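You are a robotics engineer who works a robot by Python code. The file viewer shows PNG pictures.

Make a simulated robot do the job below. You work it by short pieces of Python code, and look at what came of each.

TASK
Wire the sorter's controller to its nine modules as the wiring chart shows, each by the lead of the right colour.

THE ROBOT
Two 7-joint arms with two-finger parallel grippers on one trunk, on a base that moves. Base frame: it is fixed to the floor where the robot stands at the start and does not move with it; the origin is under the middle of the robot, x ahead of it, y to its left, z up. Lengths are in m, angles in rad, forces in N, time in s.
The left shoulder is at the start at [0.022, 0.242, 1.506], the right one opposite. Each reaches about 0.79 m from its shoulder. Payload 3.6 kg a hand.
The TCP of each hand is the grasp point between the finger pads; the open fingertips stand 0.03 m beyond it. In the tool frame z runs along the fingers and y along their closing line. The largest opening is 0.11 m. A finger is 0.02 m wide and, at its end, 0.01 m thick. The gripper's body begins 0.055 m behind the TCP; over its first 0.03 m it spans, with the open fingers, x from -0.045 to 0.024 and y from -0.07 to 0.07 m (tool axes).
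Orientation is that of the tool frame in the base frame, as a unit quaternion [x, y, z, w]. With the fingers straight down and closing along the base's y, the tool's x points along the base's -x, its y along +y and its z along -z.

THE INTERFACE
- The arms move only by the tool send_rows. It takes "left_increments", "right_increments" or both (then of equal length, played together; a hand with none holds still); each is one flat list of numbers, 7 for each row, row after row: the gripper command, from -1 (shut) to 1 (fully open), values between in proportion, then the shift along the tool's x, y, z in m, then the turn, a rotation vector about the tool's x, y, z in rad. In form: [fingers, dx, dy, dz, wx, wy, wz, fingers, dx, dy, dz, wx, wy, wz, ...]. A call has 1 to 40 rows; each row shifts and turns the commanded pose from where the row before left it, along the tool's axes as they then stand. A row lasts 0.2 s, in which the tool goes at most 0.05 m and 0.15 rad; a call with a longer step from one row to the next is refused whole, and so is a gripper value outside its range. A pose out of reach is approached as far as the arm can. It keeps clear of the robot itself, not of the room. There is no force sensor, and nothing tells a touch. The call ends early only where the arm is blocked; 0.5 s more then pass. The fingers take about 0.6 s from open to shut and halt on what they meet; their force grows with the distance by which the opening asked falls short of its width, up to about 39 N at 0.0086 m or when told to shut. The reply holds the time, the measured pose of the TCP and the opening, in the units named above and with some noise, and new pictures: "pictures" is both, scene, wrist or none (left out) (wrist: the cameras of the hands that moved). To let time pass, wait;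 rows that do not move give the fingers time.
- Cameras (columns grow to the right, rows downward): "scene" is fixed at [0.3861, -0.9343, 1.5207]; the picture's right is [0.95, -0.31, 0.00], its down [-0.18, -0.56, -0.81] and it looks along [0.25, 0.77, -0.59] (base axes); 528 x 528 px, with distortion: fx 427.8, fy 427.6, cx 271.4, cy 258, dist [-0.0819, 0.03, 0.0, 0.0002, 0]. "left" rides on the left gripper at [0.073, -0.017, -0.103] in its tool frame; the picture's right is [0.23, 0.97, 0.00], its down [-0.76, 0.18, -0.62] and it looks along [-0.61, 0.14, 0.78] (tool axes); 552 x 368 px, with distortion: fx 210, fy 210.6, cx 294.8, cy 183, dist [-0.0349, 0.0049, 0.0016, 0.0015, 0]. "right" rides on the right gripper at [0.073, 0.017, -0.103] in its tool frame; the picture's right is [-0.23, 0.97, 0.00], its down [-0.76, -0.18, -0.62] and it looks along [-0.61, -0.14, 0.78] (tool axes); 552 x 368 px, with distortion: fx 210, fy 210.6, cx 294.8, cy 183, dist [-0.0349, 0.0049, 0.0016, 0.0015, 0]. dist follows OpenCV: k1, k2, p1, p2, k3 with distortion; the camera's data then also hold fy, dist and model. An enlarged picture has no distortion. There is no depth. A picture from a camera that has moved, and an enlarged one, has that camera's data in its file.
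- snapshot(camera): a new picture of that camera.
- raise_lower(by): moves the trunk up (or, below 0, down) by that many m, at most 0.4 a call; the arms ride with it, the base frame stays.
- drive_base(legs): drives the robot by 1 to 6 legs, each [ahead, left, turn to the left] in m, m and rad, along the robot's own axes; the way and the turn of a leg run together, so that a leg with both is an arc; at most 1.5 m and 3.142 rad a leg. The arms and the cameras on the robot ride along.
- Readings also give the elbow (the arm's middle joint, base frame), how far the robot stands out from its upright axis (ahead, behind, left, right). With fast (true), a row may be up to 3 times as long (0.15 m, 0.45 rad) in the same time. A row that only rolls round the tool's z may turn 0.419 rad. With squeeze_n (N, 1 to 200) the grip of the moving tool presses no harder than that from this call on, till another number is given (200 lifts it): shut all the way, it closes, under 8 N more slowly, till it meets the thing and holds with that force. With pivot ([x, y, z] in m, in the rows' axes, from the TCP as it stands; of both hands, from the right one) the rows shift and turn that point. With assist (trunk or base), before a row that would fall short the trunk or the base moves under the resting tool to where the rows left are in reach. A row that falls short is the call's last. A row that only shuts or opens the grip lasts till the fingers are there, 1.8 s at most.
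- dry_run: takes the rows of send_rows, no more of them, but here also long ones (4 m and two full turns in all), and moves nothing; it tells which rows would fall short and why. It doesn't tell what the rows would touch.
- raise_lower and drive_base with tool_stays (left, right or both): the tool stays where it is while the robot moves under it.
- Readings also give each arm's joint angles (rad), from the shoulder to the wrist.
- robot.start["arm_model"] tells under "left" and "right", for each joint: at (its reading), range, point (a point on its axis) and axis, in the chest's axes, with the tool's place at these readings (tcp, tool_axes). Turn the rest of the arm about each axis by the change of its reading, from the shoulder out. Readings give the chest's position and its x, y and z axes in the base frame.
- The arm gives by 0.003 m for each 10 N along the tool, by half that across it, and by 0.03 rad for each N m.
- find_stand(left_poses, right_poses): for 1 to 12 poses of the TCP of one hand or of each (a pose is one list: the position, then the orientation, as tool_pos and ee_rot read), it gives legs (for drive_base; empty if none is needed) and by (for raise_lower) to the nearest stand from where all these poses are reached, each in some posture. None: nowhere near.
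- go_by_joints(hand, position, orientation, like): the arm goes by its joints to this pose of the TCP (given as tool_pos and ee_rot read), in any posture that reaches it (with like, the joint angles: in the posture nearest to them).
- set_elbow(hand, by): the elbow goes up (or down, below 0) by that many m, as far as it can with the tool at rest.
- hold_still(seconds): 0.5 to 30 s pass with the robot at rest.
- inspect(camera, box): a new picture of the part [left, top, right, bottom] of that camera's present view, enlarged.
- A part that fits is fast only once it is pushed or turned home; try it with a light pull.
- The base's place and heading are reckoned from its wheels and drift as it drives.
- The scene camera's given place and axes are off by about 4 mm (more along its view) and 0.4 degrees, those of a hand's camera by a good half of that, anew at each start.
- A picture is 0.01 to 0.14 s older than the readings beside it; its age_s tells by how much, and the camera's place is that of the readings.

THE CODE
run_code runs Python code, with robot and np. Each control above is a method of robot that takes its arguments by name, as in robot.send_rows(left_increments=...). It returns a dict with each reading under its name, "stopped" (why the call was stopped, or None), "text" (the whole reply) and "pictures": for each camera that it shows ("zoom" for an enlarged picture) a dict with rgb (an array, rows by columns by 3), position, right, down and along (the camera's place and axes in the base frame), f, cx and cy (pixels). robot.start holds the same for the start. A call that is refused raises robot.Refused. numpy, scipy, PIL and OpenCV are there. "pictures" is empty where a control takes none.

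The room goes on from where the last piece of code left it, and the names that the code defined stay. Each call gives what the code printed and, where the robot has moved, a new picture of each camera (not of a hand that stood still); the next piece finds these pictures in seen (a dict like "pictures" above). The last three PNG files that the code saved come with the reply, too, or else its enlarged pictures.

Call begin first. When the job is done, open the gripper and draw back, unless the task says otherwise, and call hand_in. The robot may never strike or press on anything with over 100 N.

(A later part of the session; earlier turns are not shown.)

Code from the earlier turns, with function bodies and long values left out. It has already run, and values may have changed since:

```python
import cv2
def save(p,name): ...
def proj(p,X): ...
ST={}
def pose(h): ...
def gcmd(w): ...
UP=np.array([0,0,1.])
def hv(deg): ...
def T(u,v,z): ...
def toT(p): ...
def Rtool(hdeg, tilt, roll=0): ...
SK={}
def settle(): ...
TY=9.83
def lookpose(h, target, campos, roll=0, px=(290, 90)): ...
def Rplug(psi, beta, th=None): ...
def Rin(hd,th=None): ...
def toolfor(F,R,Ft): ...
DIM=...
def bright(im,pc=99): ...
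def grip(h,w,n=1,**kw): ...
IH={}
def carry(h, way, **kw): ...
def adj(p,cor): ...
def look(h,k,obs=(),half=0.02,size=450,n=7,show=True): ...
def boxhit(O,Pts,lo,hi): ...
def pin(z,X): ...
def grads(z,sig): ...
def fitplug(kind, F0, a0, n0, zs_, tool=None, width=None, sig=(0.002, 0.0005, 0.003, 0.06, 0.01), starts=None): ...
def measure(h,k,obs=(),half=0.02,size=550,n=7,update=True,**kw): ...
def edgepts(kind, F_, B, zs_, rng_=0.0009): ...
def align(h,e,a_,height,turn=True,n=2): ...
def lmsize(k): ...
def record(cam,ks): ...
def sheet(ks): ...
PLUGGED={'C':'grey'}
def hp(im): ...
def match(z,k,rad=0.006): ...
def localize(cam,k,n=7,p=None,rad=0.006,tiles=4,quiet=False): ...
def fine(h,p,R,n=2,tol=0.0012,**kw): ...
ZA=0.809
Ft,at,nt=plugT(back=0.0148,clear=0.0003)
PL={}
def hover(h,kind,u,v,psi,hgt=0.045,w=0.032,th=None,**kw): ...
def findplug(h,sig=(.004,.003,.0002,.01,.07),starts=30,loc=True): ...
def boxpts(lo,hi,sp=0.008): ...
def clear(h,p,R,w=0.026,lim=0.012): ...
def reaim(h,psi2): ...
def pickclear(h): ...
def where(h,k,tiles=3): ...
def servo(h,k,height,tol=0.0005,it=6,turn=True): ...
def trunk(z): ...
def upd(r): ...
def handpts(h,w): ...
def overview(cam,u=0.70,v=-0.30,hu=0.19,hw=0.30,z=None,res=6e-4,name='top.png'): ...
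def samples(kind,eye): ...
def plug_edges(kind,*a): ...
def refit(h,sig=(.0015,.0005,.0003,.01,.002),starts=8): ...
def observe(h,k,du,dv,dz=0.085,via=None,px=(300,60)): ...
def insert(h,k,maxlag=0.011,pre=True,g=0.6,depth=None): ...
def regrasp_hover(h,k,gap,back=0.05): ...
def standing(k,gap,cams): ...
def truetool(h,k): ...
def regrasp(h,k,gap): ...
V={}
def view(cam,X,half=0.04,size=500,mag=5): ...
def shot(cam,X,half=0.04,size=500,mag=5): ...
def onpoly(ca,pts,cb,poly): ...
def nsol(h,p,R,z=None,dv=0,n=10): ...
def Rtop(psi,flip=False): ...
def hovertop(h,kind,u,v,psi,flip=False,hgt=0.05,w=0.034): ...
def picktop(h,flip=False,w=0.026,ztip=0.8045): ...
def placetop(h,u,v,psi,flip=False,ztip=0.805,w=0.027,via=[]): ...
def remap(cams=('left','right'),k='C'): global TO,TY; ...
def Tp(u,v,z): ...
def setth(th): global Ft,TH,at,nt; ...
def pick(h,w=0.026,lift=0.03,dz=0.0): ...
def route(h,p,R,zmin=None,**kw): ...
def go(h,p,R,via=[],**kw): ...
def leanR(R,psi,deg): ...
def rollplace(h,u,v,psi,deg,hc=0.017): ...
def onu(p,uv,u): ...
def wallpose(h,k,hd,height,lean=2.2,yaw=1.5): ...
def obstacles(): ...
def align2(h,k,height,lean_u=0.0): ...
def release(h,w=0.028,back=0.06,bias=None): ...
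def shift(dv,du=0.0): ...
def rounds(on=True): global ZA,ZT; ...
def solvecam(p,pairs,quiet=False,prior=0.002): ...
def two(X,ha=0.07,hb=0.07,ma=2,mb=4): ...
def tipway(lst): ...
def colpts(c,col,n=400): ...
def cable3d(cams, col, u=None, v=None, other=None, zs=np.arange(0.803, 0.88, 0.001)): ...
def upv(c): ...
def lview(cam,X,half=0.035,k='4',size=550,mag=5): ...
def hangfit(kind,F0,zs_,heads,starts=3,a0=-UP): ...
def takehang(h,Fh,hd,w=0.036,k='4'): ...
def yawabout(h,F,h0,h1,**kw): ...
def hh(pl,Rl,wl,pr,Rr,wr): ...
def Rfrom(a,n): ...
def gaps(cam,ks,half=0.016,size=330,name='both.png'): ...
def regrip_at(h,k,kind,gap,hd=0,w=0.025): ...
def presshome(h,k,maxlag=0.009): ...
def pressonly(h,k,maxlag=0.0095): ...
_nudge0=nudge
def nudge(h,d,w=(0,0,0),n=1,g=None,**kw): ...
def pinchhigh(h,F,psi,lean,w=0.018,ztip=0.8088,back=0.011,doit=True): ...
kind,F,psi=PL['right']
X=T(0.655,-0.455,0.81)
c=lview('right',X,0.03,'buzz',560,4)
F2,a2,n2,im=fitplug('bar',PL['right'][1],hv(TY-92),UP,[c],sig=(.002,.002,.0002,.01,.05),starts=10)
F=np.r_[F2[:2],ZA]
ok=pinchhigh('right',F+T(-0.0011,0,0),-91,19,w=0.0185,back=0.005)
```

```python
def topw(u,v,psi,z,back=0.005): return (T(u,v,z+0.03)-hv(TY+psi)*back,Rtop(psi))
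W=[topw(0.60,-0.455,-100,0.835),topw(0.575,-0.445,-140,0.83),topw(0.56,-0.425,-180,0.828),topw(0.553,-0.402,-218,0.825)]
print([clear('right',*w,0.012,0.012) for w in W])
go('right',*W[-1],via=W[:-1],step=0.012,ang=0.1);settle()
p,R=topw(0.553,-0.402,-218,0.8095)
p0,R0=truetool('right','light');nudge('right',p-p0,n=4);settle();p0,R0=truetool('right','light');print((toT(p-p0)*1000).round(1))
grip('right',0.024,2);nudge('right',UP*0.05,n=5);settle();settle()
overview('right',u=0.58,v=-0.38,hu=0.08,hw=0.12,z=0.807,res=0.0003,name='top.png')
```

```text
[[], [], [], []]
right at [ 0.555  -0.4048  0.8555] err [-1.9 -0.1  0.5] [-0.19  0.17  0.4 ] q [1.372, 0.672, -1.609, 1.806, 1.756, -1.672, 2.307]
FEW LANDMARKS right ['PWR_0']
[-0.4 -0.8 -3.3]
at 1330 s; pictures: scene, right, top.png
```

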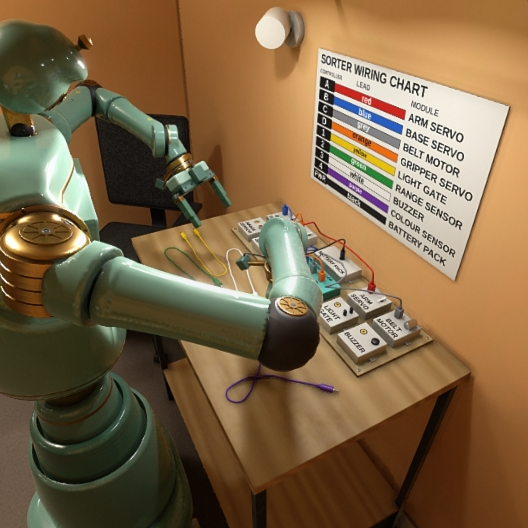

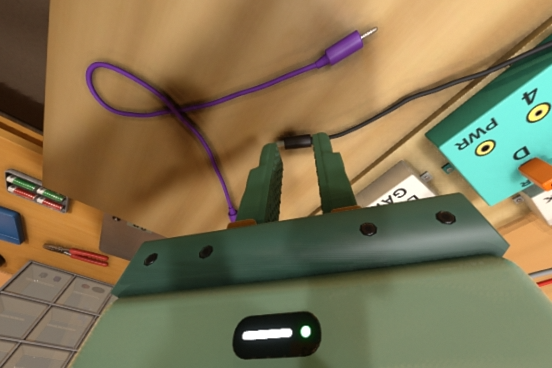

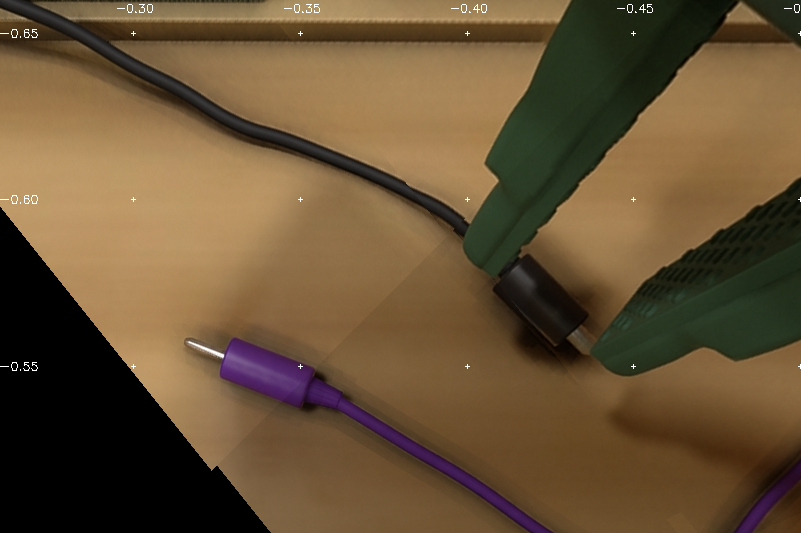

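```python
nudge('right',UP*0.06,n=3);settle()
def margin(h,q):
    r=np.array(robot.start['arm_model'][h]['range']);return float(np.minimum(q-r[:,0],r[:,1]-q).min())
def scan(h,F,psi,zs=(1.12,1.2,1.28),dvs=(0,),n=6):
    R=Rplug(psi,0);p=toolfor(F,R,Ft);out=[]
    for z in zs:
        for dv in dvs:
            s=nsol(h,p,R,z=z,dv=dv,n=n)
            if s: q=max(s,key=lambda q:margin(h,q));out.append((round(margin(h,q),2),z,dv,np.round(q,1).tolist()))
    return sorted(out,reverse=True)[:3],clear(h,p,R,0.026,0.012)
for th in(41,50):
    setth(th)
    print(th,'right',scan('right',T(0.56,-0.431,ZA),-130,dvs=(0,0.1,0.2)))
    print(th,'left',scan('left',T(0.56,-0.431,ZA),-130,dvs=(-0.1,-0.2,-0.3)))
setth(41)
overview('right',u=0.58,v=-0.38,hu=0.08,hw=0.12,z=0.807,res=0.0003,name='top.png')
```

```text
41 right ([(0.59, 1.2, 0.1, [1.4, 0.4, -1.9, 1.1, 2.3, -2.2, 0.7]), (0.58, 1.28, 0.2, [1.0, 0.3, -1.2, 0.6, 1.5, -2.2, 0.2]), (0.44, 1.28, 0.1, [0.9, 0.1, -0.7, 0.6, 1.1, -2.4, 0.4])], [('fing', 'table', np.float64(1.4))])
41 left ([(0.63, 1.2, -0.2, [1.0, 0.2, -0.9, 1.1, 2.1, -1.9, 2.2]), (0.59, 1.12, -0.2, [1.1, 0.4, -1.0, 1.5, 2.3, -1.9, 2.4]), (0.58, 1.2, -0.3, [1.0, 0.5, -1.1, 1.2, 2.3, -1.9, 2.0])], [('fing', 'table', np.float64(1.4))])
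50 right ([(0.45, 1.2, 0.1, [1.4, 0.2, -2.0, 0.9, 2.4, -2.4, 0.7]), (0.4, 1.2, 0.2, [1.3, 0.5, -1.8, 0.9, 2.2, -2.5, 0.6]), (0.08, 1.12, 0.2, [1.6, 0.6, -1.8, 1.4, 2.6, -2.8, 1.1])], [('fing', 'table', np.float64(1.4)), ('body', 'lightm', np.float64(6.2))])
50 left ([(0.53, 1.12, -0.2, [1.0, 0.3, -0.7, 1.4, 2.3, -2.2, 2.5]), (0.45, 1.2, -0.2, [1.1, 0.3, -1.2, 1.0, 2.4, -1.8, 1.9]), (0.44, 1.2, -0.3, [1.0, 0.4, -1.0, 1.0, 2.4, -2.0, 2.0])], [('fing', 'table', np.float64(1.4)), ('body', 'lightm', np.float64(6.2))])
at 1335 s; pictures: scene, right, top.png
```

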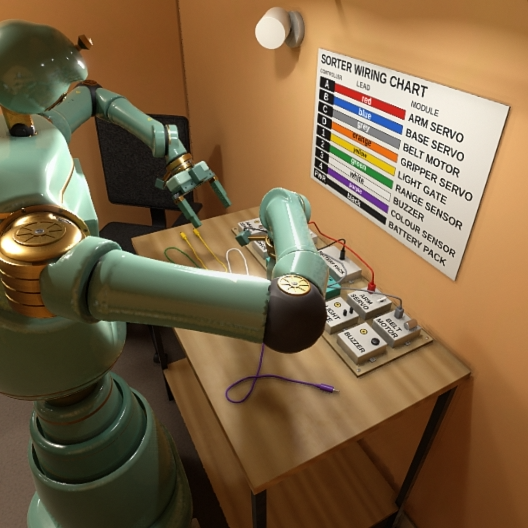

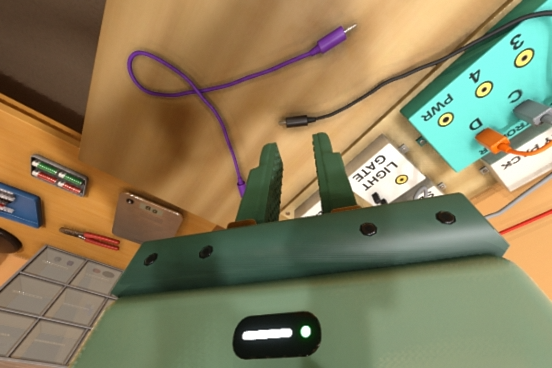

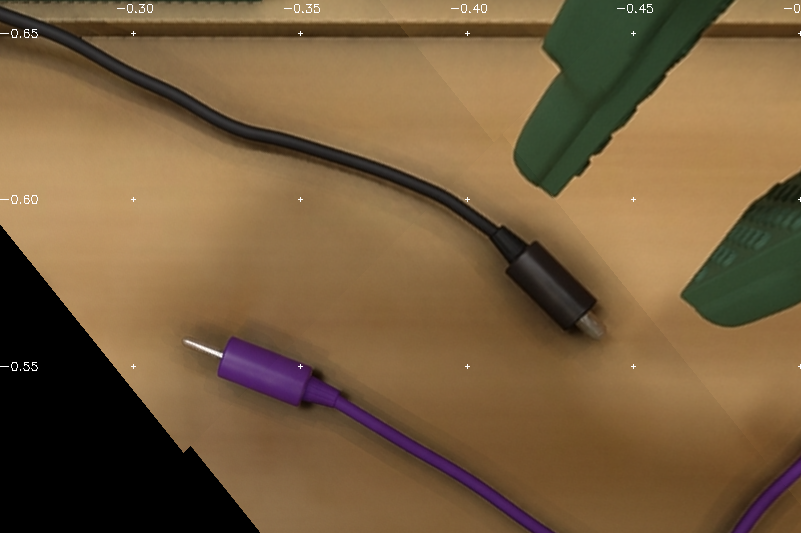

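```python
nudge('right',T(-0.02,-0.04,0.04),n=3);settle()
shift(0.10)
print(hover('right','bar',0.567,-0.435,-131,hgt=0.045,w=0.032))
print(pickclear('right'))
```

```text
None [0.1265, -0.1131, 0.143] [ 0.1558 -0.1321  1.1976]
  loc left 26 shift [ 0.2  1.2 -0.1] turn [-0.04 -0.12  0.16] px 0.13
  loc right 17 shift [ 1.4  1.  -0.2] turn [-0.09  0.03  0.13] px 0.2
right at [ 0.583  -0.4146  0.8737] err [-1.7 -0.2 -1.6] [-0.14  0.16 -0.14] q [1.553, 0.405, -1.925, 1.187, 2.41, -2.346, 0.801]
  fit 0.587 [0.57 0.06 0.01] [ 0.3 -3.7]
  fit 0.587 [0.56 0.05 0.05] [ 0.3 -3.8]
  fit 0.587 [0.57 0.05 0.05] [ 0.4 -3.8]
plug [ 0.5667 -0.4355  0.8078] -134.7
True
[('fing', 'table', np.float64(1.4))]
at 1344 s; pictures: scene, right, left, plug.png
```

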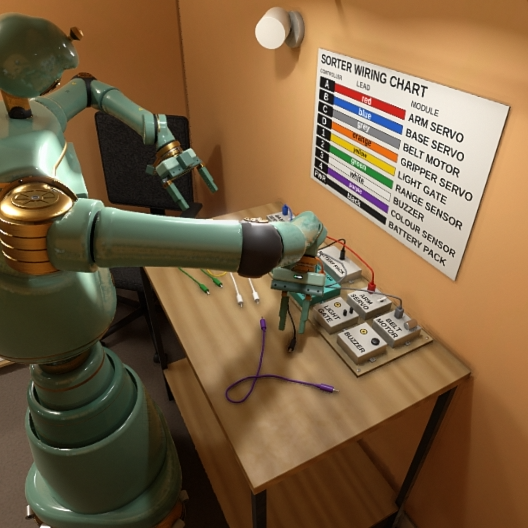

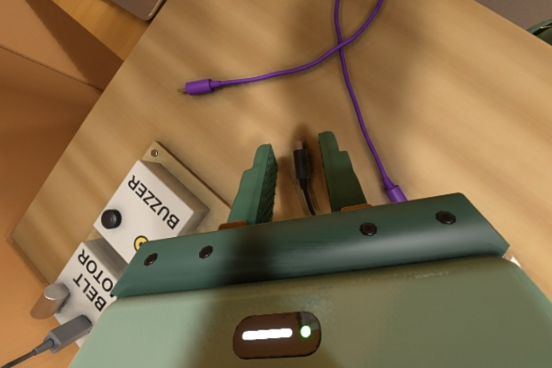

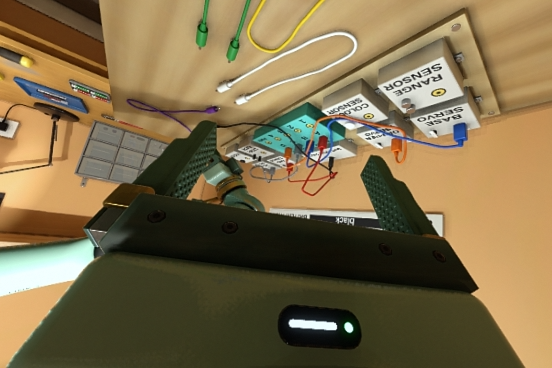

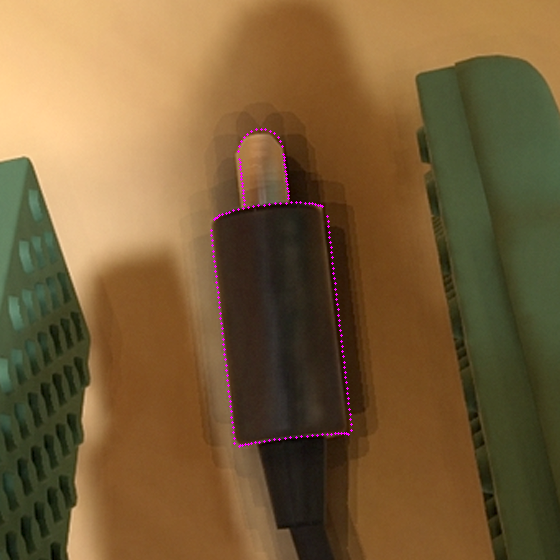

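```python
pick('right',w=0.028)
s=toT(SK['PWR'])
way=[(T(0.585,-0.42,0.89),-138,10),(T(0.62,-0.37,0.93),-160,55),(T(0.66,-0.33,0.925),-180,90),(T(s[0],s[1],0.90),-180,90)]
print(carry('right',way,test=True)[:300])
```

```text
right at [ 0.5871 -0.4137  0.8499] err [-1.1 -0.1  1.6] [-0.17  0.16  0.17] q [1.489, 0.36, -1.906, 1.054, 2.372, -2.311, 0.759]
FEW LANDMARKS right ['buzz_1']
corner z 0.8019 off [1.2 2.3 0. ]
FEW LANDMARKS right ['buzz_1']
corner z 0.8 [ 1.   0.6 -1.2]
width 0.0114 0.0113
  fit 0.474 [ 0.6  -0.61 -0.13] [ 0.3 -0. ]
  fit 0.473 [ 0.51 -0.61 -0.09] [-0.  0.]
  fit 0.473 [ 0.52 -0.61 -0.15] [-0.1  0. ]
in hand a,y,n [19.   0.6  7.7]
every row is in reach
at 1353 s; pictures: scene, right, held.png
```

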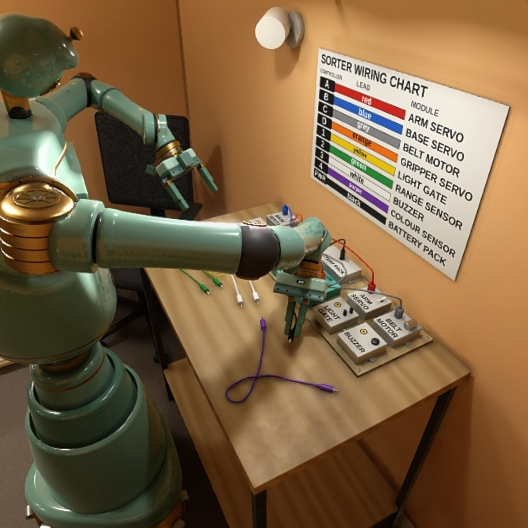

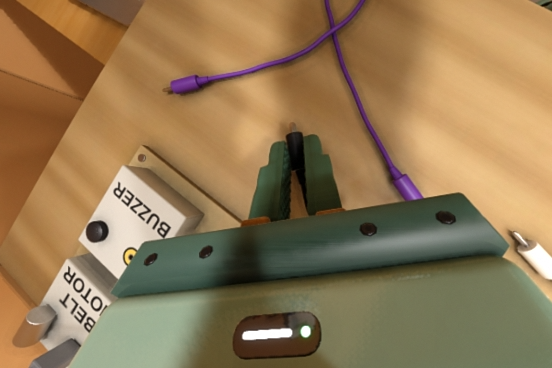

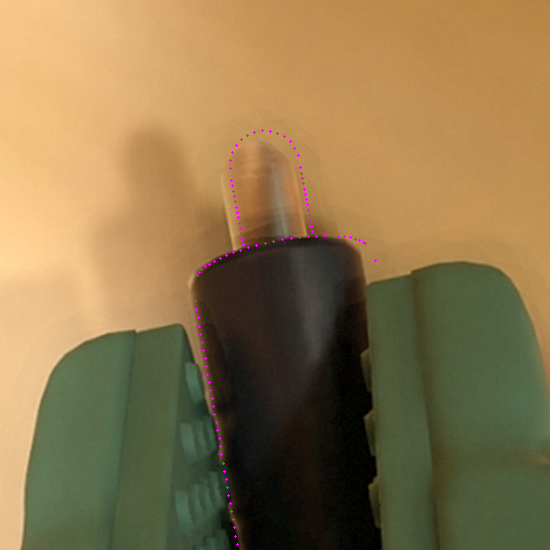

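```python
way=[(T(0.59,-0.42,0.90),-138,10),(T(0.63,-0.385,0.98),-160,55),(T(0.675,-0.345,0.985),-180,90)]
print(carry('right',way,test=True)[:300])
carry('right',way,step=0.02)
trunk(1.11)
carry('right',[(T(s[0],s[1],0.90),-180,90)],step=0.015)
_=observe('left','PWR',-0.17,0.26,0.14)
a=shot('left',T(0.72,-0.26,0.89),0.14,700,1.6);b=shot('scene',T(0.72,-0.27,0.89),0.18,700,3);save(np.hstack([a,b]),'both.png')
```

```text
every row is in reach
right at [ 0.6529 -0.3459  1.0155] err [-0.5 -0.4 -0.6] [ 0.07 -0.22  0.02] q [1.475, 0.881, -1.477, 2.124, 1.025, -1.546, 1.78]
chest [ 0.1854 -0.1364  1.116 ]
right at [ 0.6662 -0.3115  0.9291] err [-0.4  2.2 -2. ] [ 0.13 -0.26  0.18] q [1.513, 0.789, -1.45, 2.159, 1.038, -1.693, 1.892]
left at [ 0.5965 -0.1511  0.9915] err [-0.4  1.2  2.3] [-0.03 -0.14 -0.  ] q [1.768, 0.702, -1.63, 2.203, 0.99, -0.761, 1.084]
at 1366 s; pictures: scene, right, left, both.png
```

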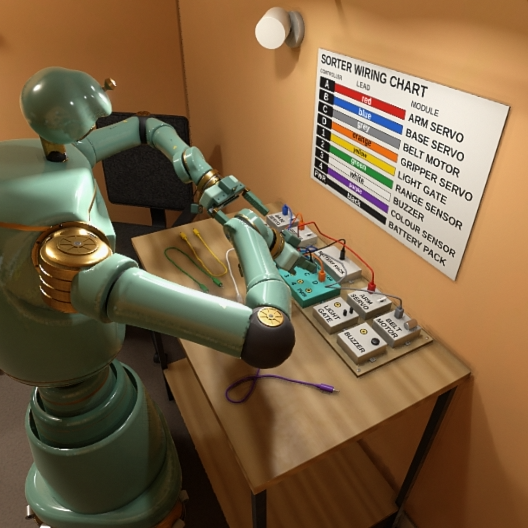

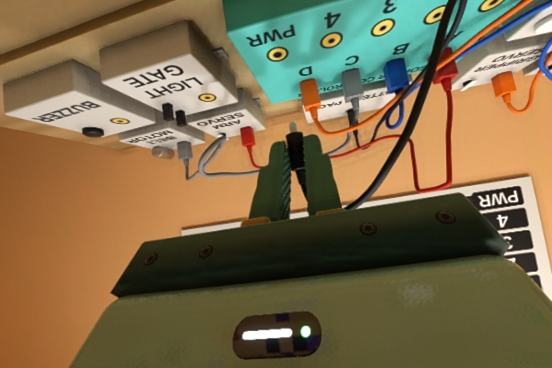

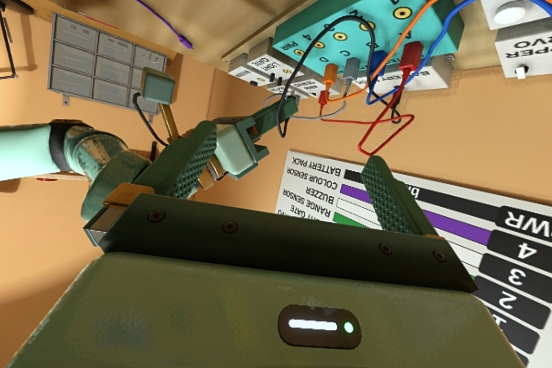

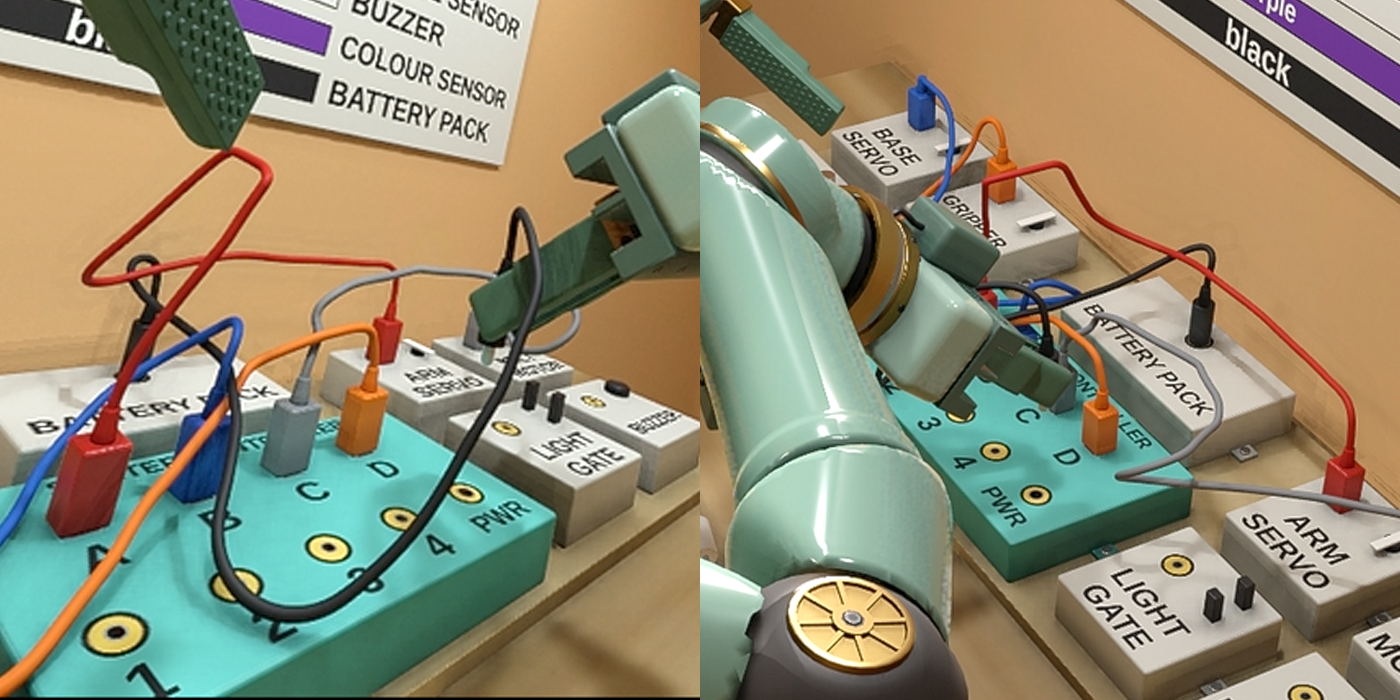

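```python
carry('right',[(SK['PWR']+UP*0.028,-180,90)],step=0.01)
e=measure('right','PWR',['left'],sig=(.0015,.0007,.0015,.04,.003),starts=8)
```

```text
right at [ 0.6662 -0.3129  0.8961] err [-0.2  0.8 -0.5] [ 0.01 -0.12  0.13] q [1.47, 0.789, -1.501, 2.138, 0.937, -1.635, 1.902]
  loc right 23 shift [ 0.6  0.3 -0.2] turn [-0.12 -0.08  0.05] px 0.25
  loc left 15 shift [-0.9  1.7 -0.7] turn [-0.2  -0.06  0.16] px 0.18
  fit 0.650 [ 0.09  0.42 -1.05] [-1.7  0.1]
  fit 0.648 [ 0.15  0.45 -1.14] [-1.1  0. ]
  fit 0.646 [ 0.2   0.44 -1.14] [-0.7 -0. ]
tip - socket [ 1.4   2.21 19.6 ] axis [ 0.031 -0.001 -1.   ] | in hand a,n from corner 19.1 6.7 pitch -1.4
at 1368 s; pictures: scene, right, both.png
```

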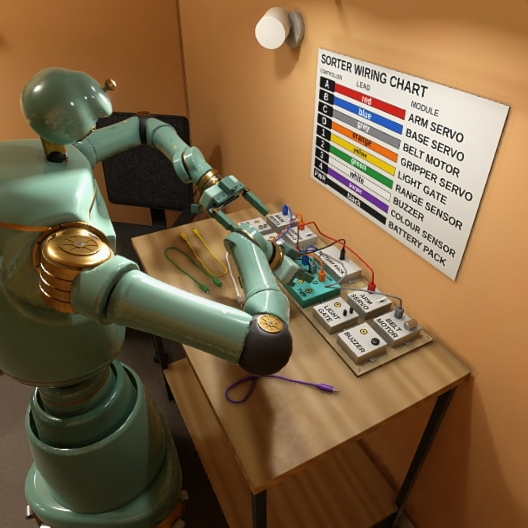

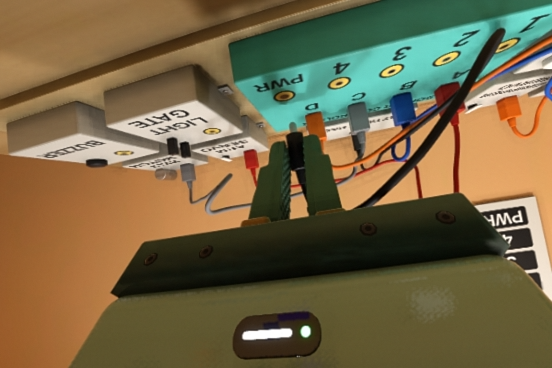

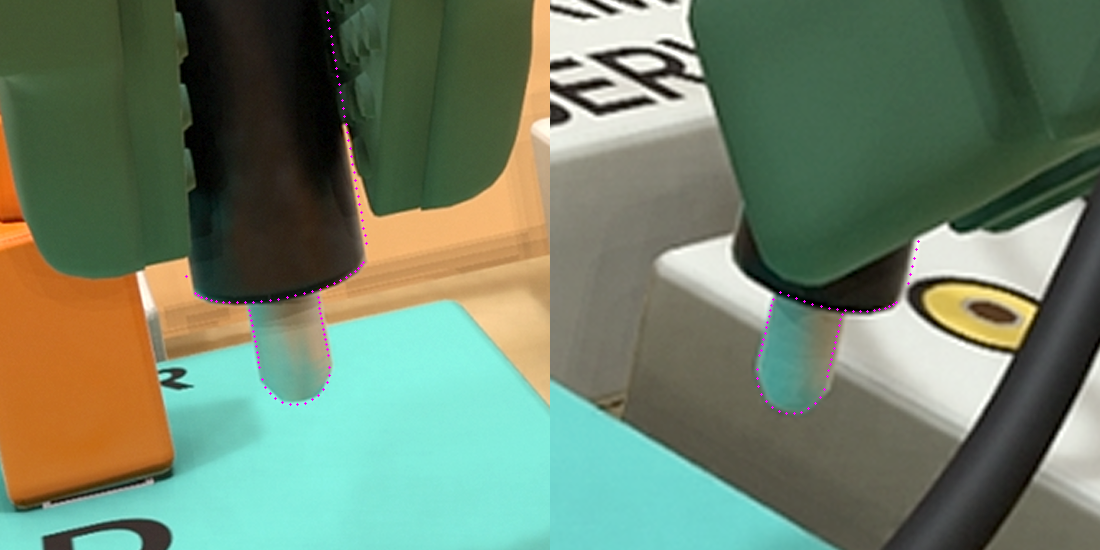

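```python
def repress(h,k,d=0.007):
    z0=where(h,k)[0][2];nudge(h,-UP*d,n=3);settle();z1=where(h,k)[0][2];nudge(h,UP*(d-(z0-z1)*0.5),n=3);settle();z2=where(h,k)[0][2]
    print('repress',np.round(np.array([z0,z1,z2])*1000,2))
ok=insert('right','PWR');print(ok)
if ok: repress('right','PWR')
_=look('right','PWR',['left'])
```

```text
[('pre', [-0.8, -0.2, 7.1], [-0.002, 0.001]), (0.0, [-0.7, -0.8, 4.6]), (0.0, [-0.1, -0.9, 3.9]), (0.0, [1.5, 0.6, 2.4]), (0.0, [0.3, -0.2, 1.5]), (1.2, [0.3, 0.0, -0.3]), (2.0, [0.4, 0.1, -2.6]), (3.9, [0.4, 0.0, -4.6]), (4.7, [0.4, 0.1, -7.8]), (5.9, [0.4, 0.1, -9.8]), (7.9, [0.5, 0.1, -9.8])]
lag 7.9 deepest -9.82 under a light pull [ 0.26  0.05 -9.67]
True
repress [-9.67 -9.82 -9.77]
  loc right 16 shift [0.7 0.9 0.8] turn [-0.01 -0.06  0.09] px 0.32
tip - socket [ 0.31  0.06 -9.78] axis [ 0.002  0.002 -1.   ] n [-1.    -0.003 -0.002]
  loc left 10 shift [-0.8  1.7 -0.8] turn [-0.19 -0.06  0.14] px 0.18
at 1387 s; pictures: scene, right, both.png
```

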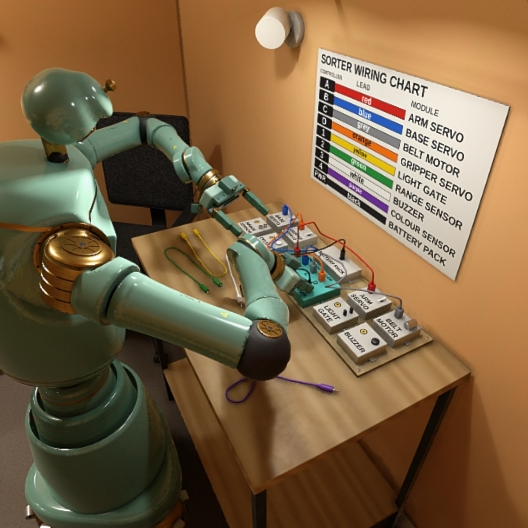

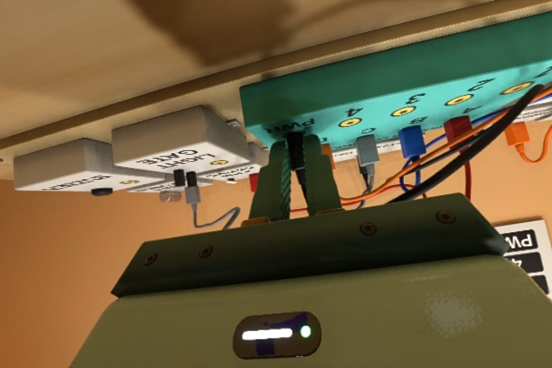

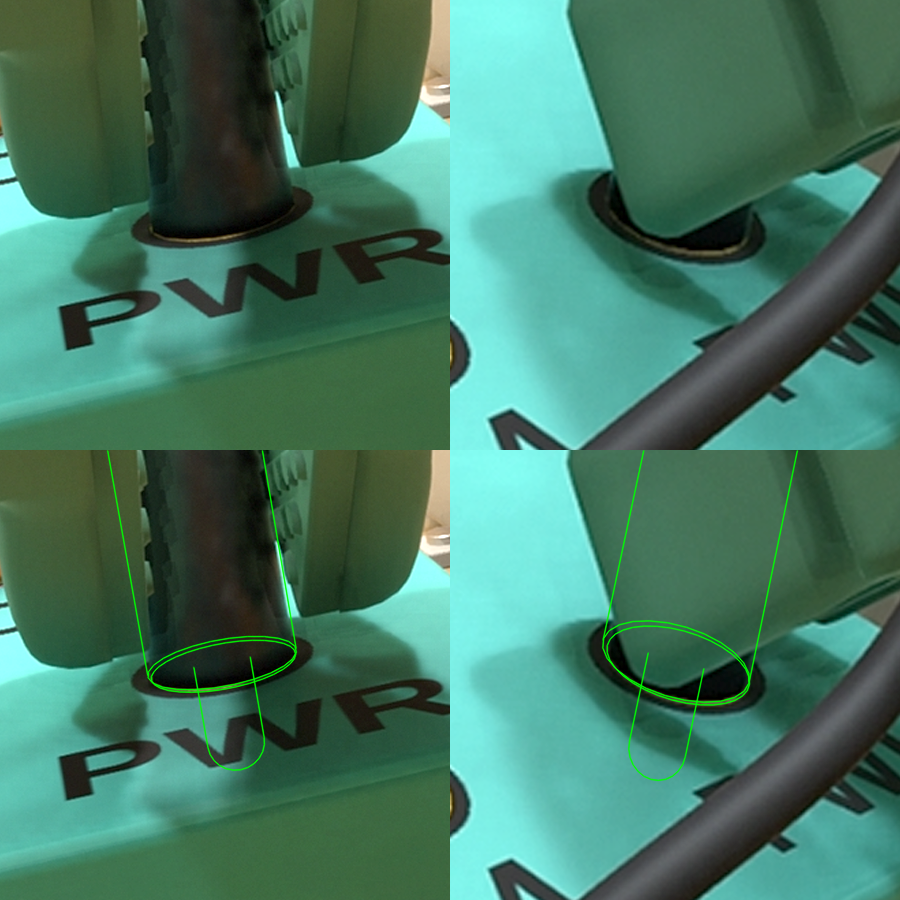

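```python
release('right',0.022,back=0.08);PLUGGED['PWR']='black'
nudge('right',T(-0.03,-0.05,0.05),n=4);settle()
X=T(0.69,-0.24,0.86)
p_,R_=lookpose('right',X,X+T(-0.19,-0.16,0.17),roll=180,px=(300,70));print(hh(*pose('left'),0.11,p_,R_,0.11))
_=route('right',p_,R_,zmin=1.0,g=1)
V['right']=lview('right',X,0.11,'3',700,2);V['left']=lview('left',X,0.11,'3',700,2)
save(np.hstack([bright(V[c]['rgb']) for c in('left','right')]),'both.png')
```

```text
(61.2, 'fing', 'fing')
right at [ 0.6018 -0.3323  1.0103] err [-3.2 -1.5  1.5] [-0.04 -0.15  0.24] q [1.571, 1.155, -1.182, 2.269, 1.665, -1.211, 0.749]
  loc right 26 shift [ 0.4  1.4 -0.3] turn [ 0.06 -0.09  0.  ] px 0.23
  loc left 14 shift [-0.8  1.6 -0.8] turn [-0.19 -0.06  0.16] px 0.16
at 1397 s; pictures: scene, right, both.png
```

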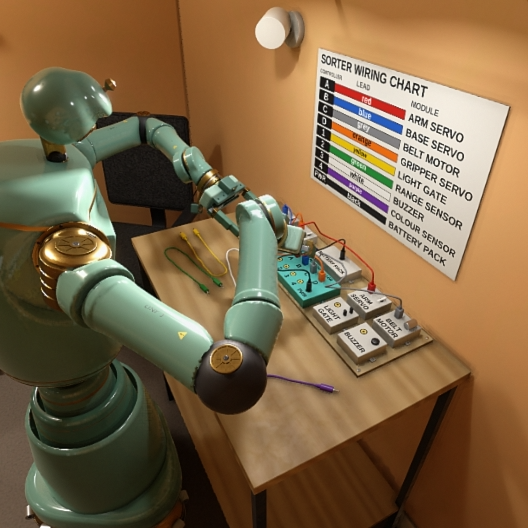

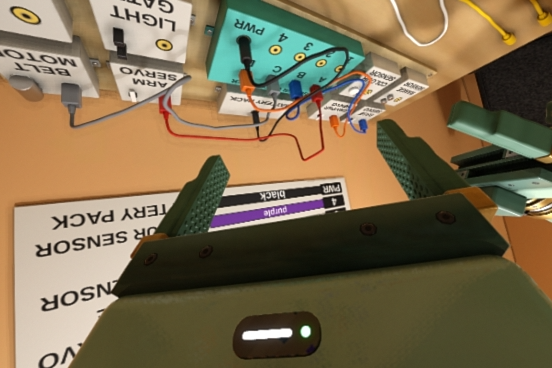

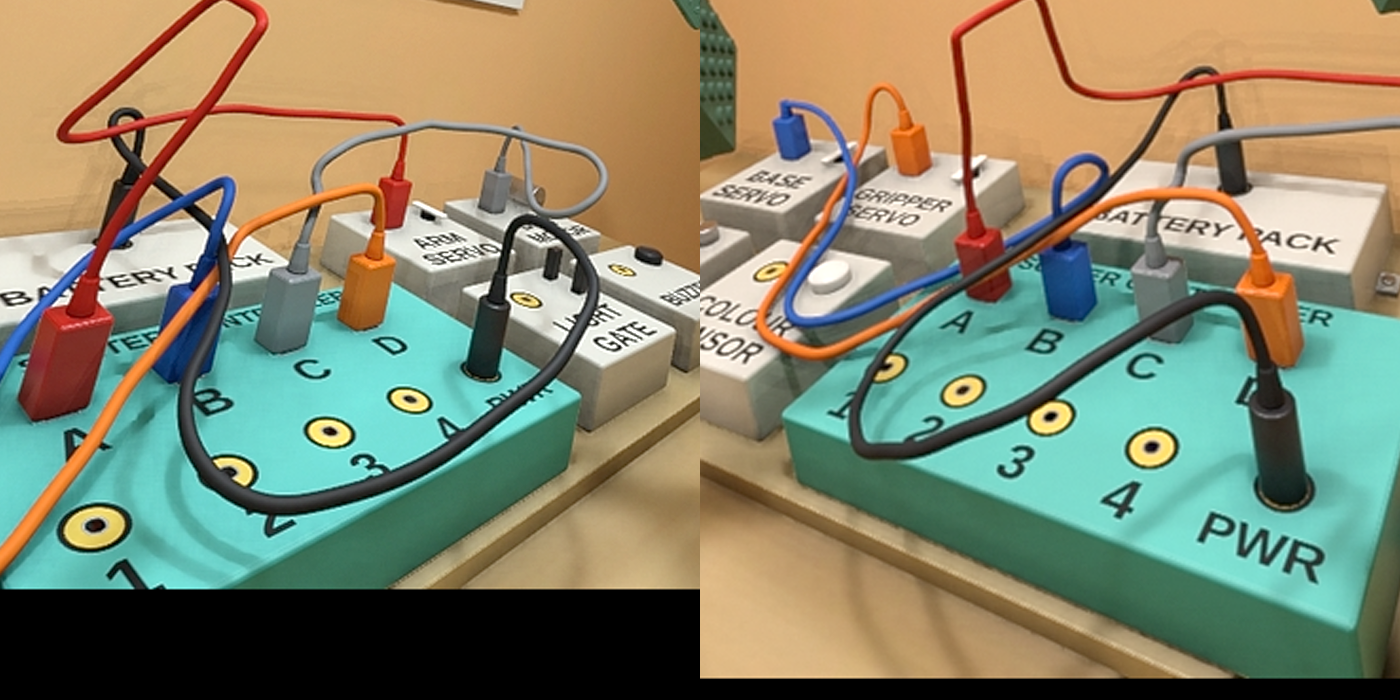

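```python
setth(55)
print(scan('right',T(0.553,-0.325,ZA),70,zs=(1.12,1.18,1.25)))
go('left',T(0.56,0.04,1.03),Rtool(-60,35));settle()
trunk(1.2)
print(hover('right','jack',0.553,-0.326,71,hgt=0.045,w=0.032))
print(pickclear('right'))
```

```text
([(0.08, 1.18, 0, [0.4, -0.3, 0.6, 1.8, 1.9, -2.8, 2.8]), (0.08, 1.12, 0, [1.9, 1.2, -2.3, 2.0, 2.8, -0.3, 1.6])], [('fing', 'table', np.float64(1.4))])
left at [0.5606 0.0389 1.0312] err [ 0.8 -1.   1.2] [-0.4   0.16 -0.39] q [2.234, 1.175, -1.777, 2.265, 2.124, -1.182, 0.384]
chest [ 0.1561 -0.1351  1.1984]
right at [ 0.5415 -0.3595  0.8708] err [-0.3 -1.8 -0.7] [-0.21 -0.2   0.28] q [0.958, 1.168, -1.37, 1.843, 2.302, -0.602, 2.023]
  fit 0.475 [-1.44 -0.05 -0.04] [-0.6 -1.1]
  fit 0.474 [-1.34 -0.06  0.  ] [ 0.1 -1.2]
  fit 0.474 [-1.34 -0.06 -0.01] [ 0.  -1.2]
plug [ 0.5526 -0.3274  0.8078] 69.9
True
[('fing', 'table', np.float64(1.4))]
at 1408 s; pictures: scene, right, left, plug.png
```

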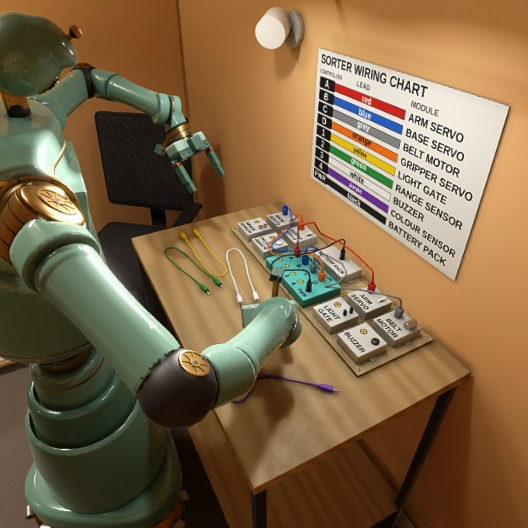

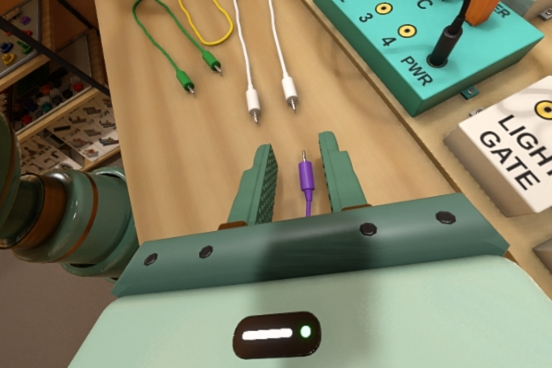

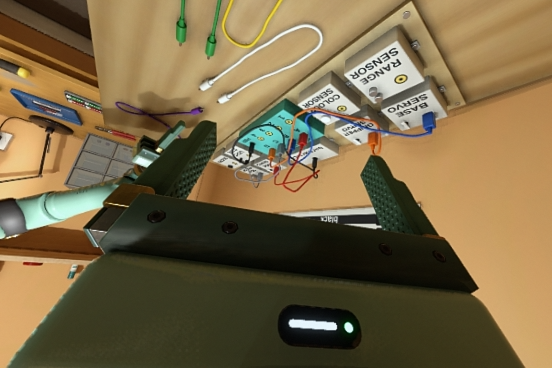

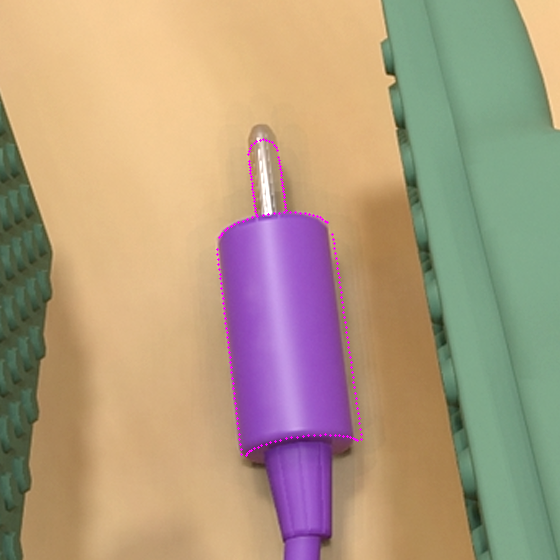

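```python
DIM['jack'].update(l=0.014,D=0.0132)
pick('right',w=0.028)
s=toT(SK['4'])
way=[(T(0.56,-0.33,0.88),80,15),(T(0.59,-0.32,0.94),125,55),(T(0.65,-0.29,0.945),175,90),(T(s[0],s[1],0.92),180,90)]
print(carry('right',way,test=True)[:300])
```

```text
right at [ 0.5423 -0.3571  0.8437] err [ 0.9  2.  -0.8] [ 0.42 -0.05 -0.06] q [0.887, 1.126, -1.353, 1.785, 2.323, -0.557, 1.943]
FEW LANDMARKS right ['PWR_0']
corner z 0.8038 off [-1.   2.4  0. ]
FEW LANDMARKS right []
corner z 0.7999 [ 0.1  0.6 -0.5]
width 0.0115 0.0115
  fit 0.627 [-0.55 -0.56 -0.12] [-0.3  0. ]
  fit 0.627 [-0.57 -0.57 -0.07] [-0.4  0.1]
  fit 0.626 [-0.51 -0.59 -0.15] [-0.1  0.1]
in hand a,y,n [14.2  0.6  7.8]
every row is in reach
at 1417 s; pictures: scene, right, held.png
```

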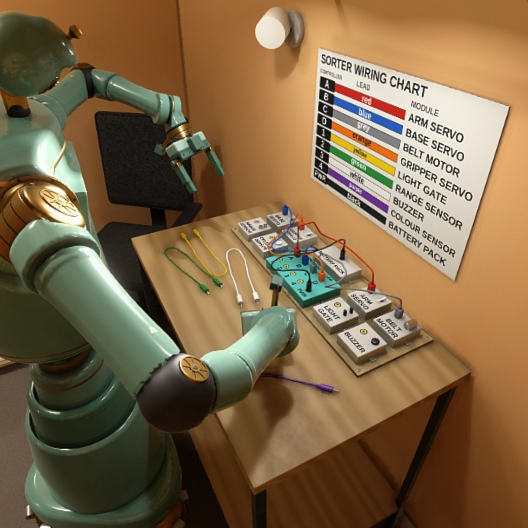

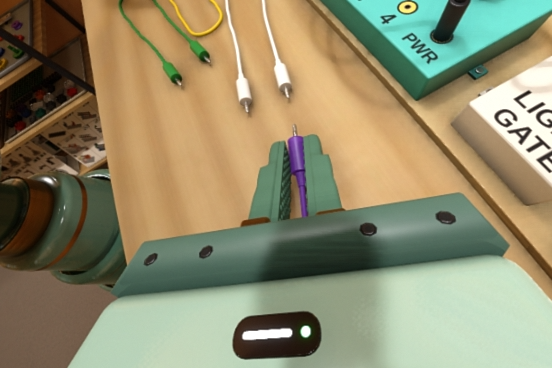

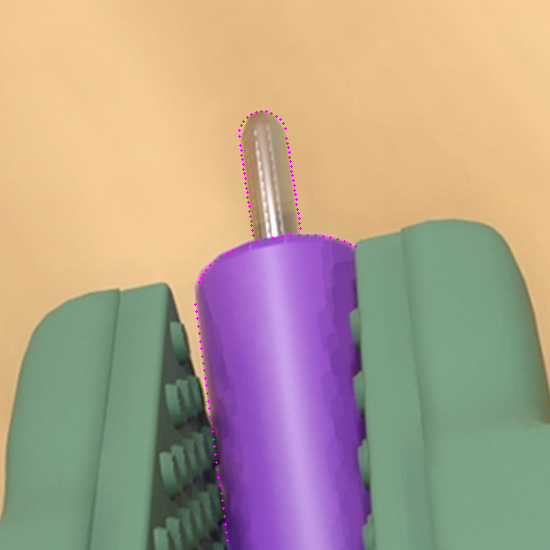

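```python
carry('right',way,step=0.025)
trunk(1.11)
_=observe('left','4',-0.17,0.26,0.14)
R=Rin(0);print(clear('right',SK['4']-R@IH['right'][1],R,0.022,0.012))
carry('right',[(SK['4']+UP*0.032,180,90)],step=0.01)
e=measure('right','4',['left'],sig=(.0015,.0007,.0015,.03,.003),starts=8)
```

```text
right at [ 0.6701 -0.2715  0.9528] err [-0.4  2.2 -0.3] [-0.07 -0.2   0.37] q [1.564, 0.579, -1.665, 1.822, 1.239, -1.501, 1.801]
chest [ 0.186  -0.1362  1.1137]
left at [ 0.5961 -0.1111  0.99  ] err [-0.8  1.2  0.8] [ 0.11 -0.03  0.3 ] q [1.806, 0.834, -1.676, 2.251, 1.028, -0.675, 0.984]
[('fing', 'ctrl', np.float64(4.1)), ('fing', 'plugPWR', np.float64(8.2)), ('fing', 'reliefPWR', np.float64(8.8))]
right at [ 0.6695 -0.272   0.8997] err [-0.9  1.6 -2.9] [-0.27 -0.07  0.19] q [1.703, 0.627, -1.642, 1.976, 1.333, -1.63, 1.904]
  loc right 23 shift [ 1.2  1.5 -0.1] turn [-0.16 -0.13  0.12] px 0.24
  loc left 15 shift [-0.5  1.8 -1. ] turn [-0.15  0.05  0.15] px 0.22
  fit 0.702 [ 0.45  0.02 -0.58] [0.3 0.1]
  fit 0.701 [ 0.43  0.02 -0.57] [0.4 0.1]
  fit 0.698 [ 0.45  0.03 -0.58] [0.4 0.1]
tip - socket [ 0.16  2.58 15.36] axis [ 0.004 -0.007 -1.   ] | in hand a,n from corner 14.7 7.2 pitch 0.0
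at 1430 s; pictures: scene, right, left, both.png
```

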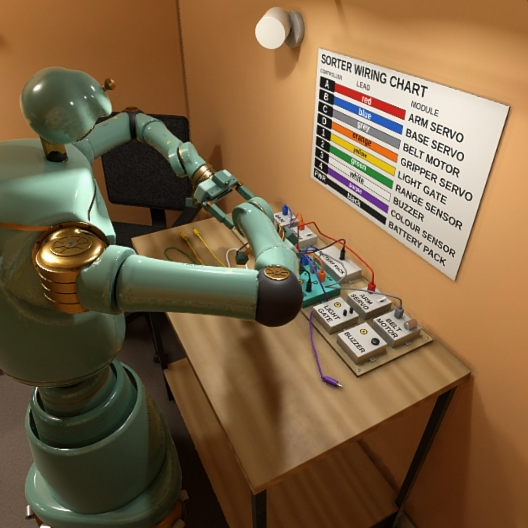

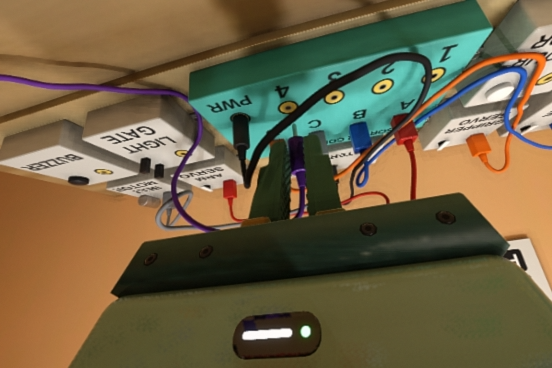

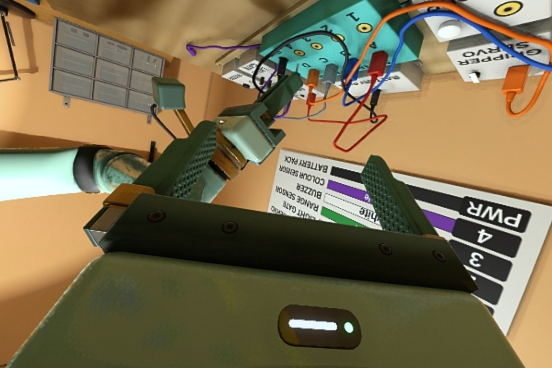

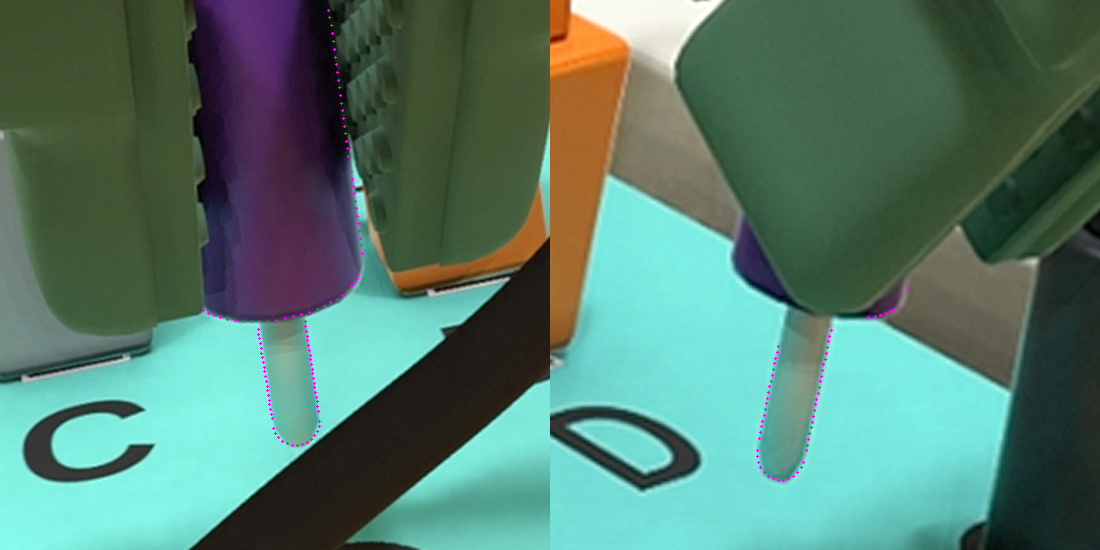

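```python
ok=insert('right','4');print(ok)
if ok: repress('right','4')
_=look('right','4',['left'])
```

```text
[('pre', [-0.1, -0.9, 8.5], [0.004, -0.007]), (0.0, [0.4, -0.6, 5.6]), (0.0, [0.7, -0.2, 3.4]), (0.0, [-0.3, -0.1, 3.2]), (0.0, [-0.2, -0.5, -0.3]), (0.4, [0.1, -0.0, -2.9]), (0.0, [0.2, 0.0, -7.3]), (2.6, [0.1, 0.0, -8.8]), (3.0, [0.1, 0.0, -12.3]), (4.3, [0.2, 0.1, -13.7]), (6.3, [0.2, 0.1, -13.7]), (8.3, [0.2, 0.1, -13.7])]
lag 8.3 deepest -13.72 under a light pull [  0.09   0.07 -13.68]
True
repress [-13.69 -13.74 -13.7 ]
  loc right 19 shift [1.1 2.  0.1] turn [ 0.02 -0.22  0.11] px 0.32
tip - socket [  0.12   0.11 -13.71] axis [ 0.003 -0.007 -1.   ] n [-1.     0.004 -0.003]
  loc left 15 shift [-0.5  1.8 -1. ] turn [-0.16  0.05  0.15] px 0.2
at 1450 s; pictures: scene, right, both.png
```

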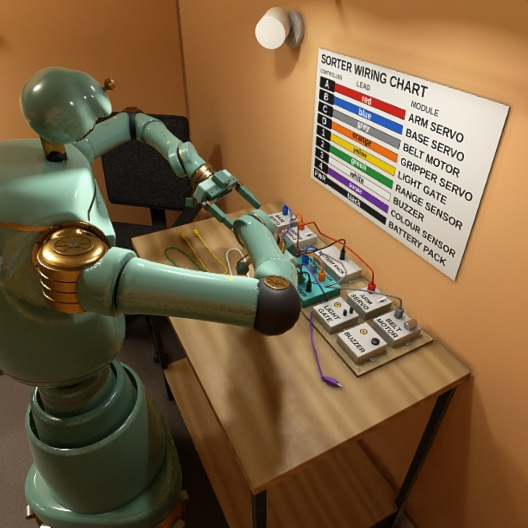

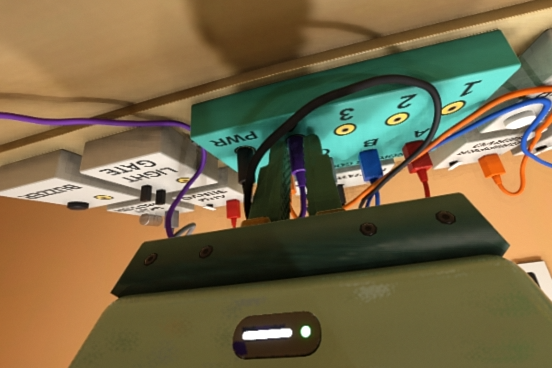

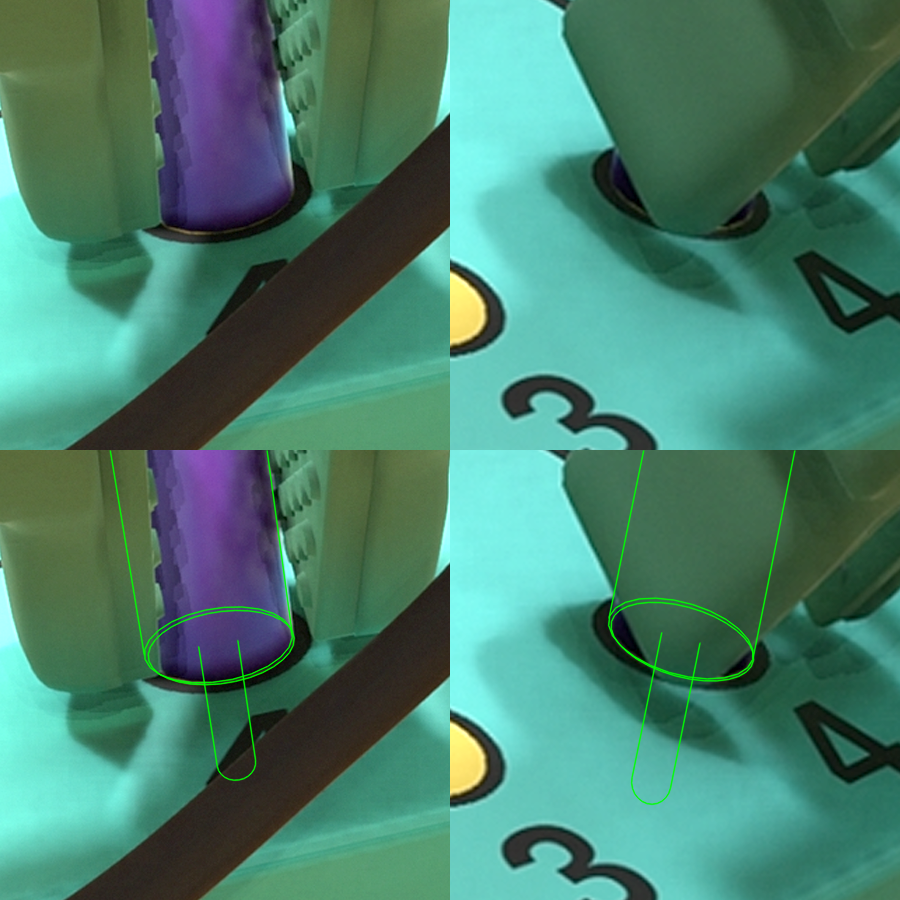

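```python
release('right',0.021,back=0.09);PLUGGED['4']='purple'
nudge('right',T(-0.04,-0.08,0.05),n=4);settle()
for F in(T(0.571,-0.257,ZA),T(0.532,-0.248,ZA)):
    print(scan('left',F,-103,zs=(1.15,1.22),dvs=(0,-0.1,-0.2)))
overview('left',u=0.60,v=-0.30,hu=0.15,hw=0.30,z=0.807,res=0.0006,name='top.png')
```

```text
([(0.75, 1.22, -0.2, [0.6, 0.4, -0.6, 1.2, 2.1, -1.7, 2.1]), (0.5, 1.15, -0.1, [0.7, 0.3, -0.6, 1.5, 1.9, -1.7, 2.5]), (0.41, 1.22, 0, [0.7, 0.0, -0.7, 1.0, 1.8, -1.4, 2.2])], [('fing', 'table', np.float64(1.4)), ('body', 'ctrl', np.float64(6.8))])
([(0.79, 1.22, -0.1, [0.8, 0.5, -1.1, 1.4, 2.1, -1.2, 2.1]), (0.67, 1.15, -0.1, [1.0, 0.6, -1.2, 1.7, 2.1, -1.1, 2.3]), (0.6, 1.22, -0.2, [0.7, 0.7, -1.0, 1.4, 2.3, -1.3, 2.0])], [('fing', 'table', np.float64(1.4))])
at 1457 s; pictures: scene, right, top.png
```

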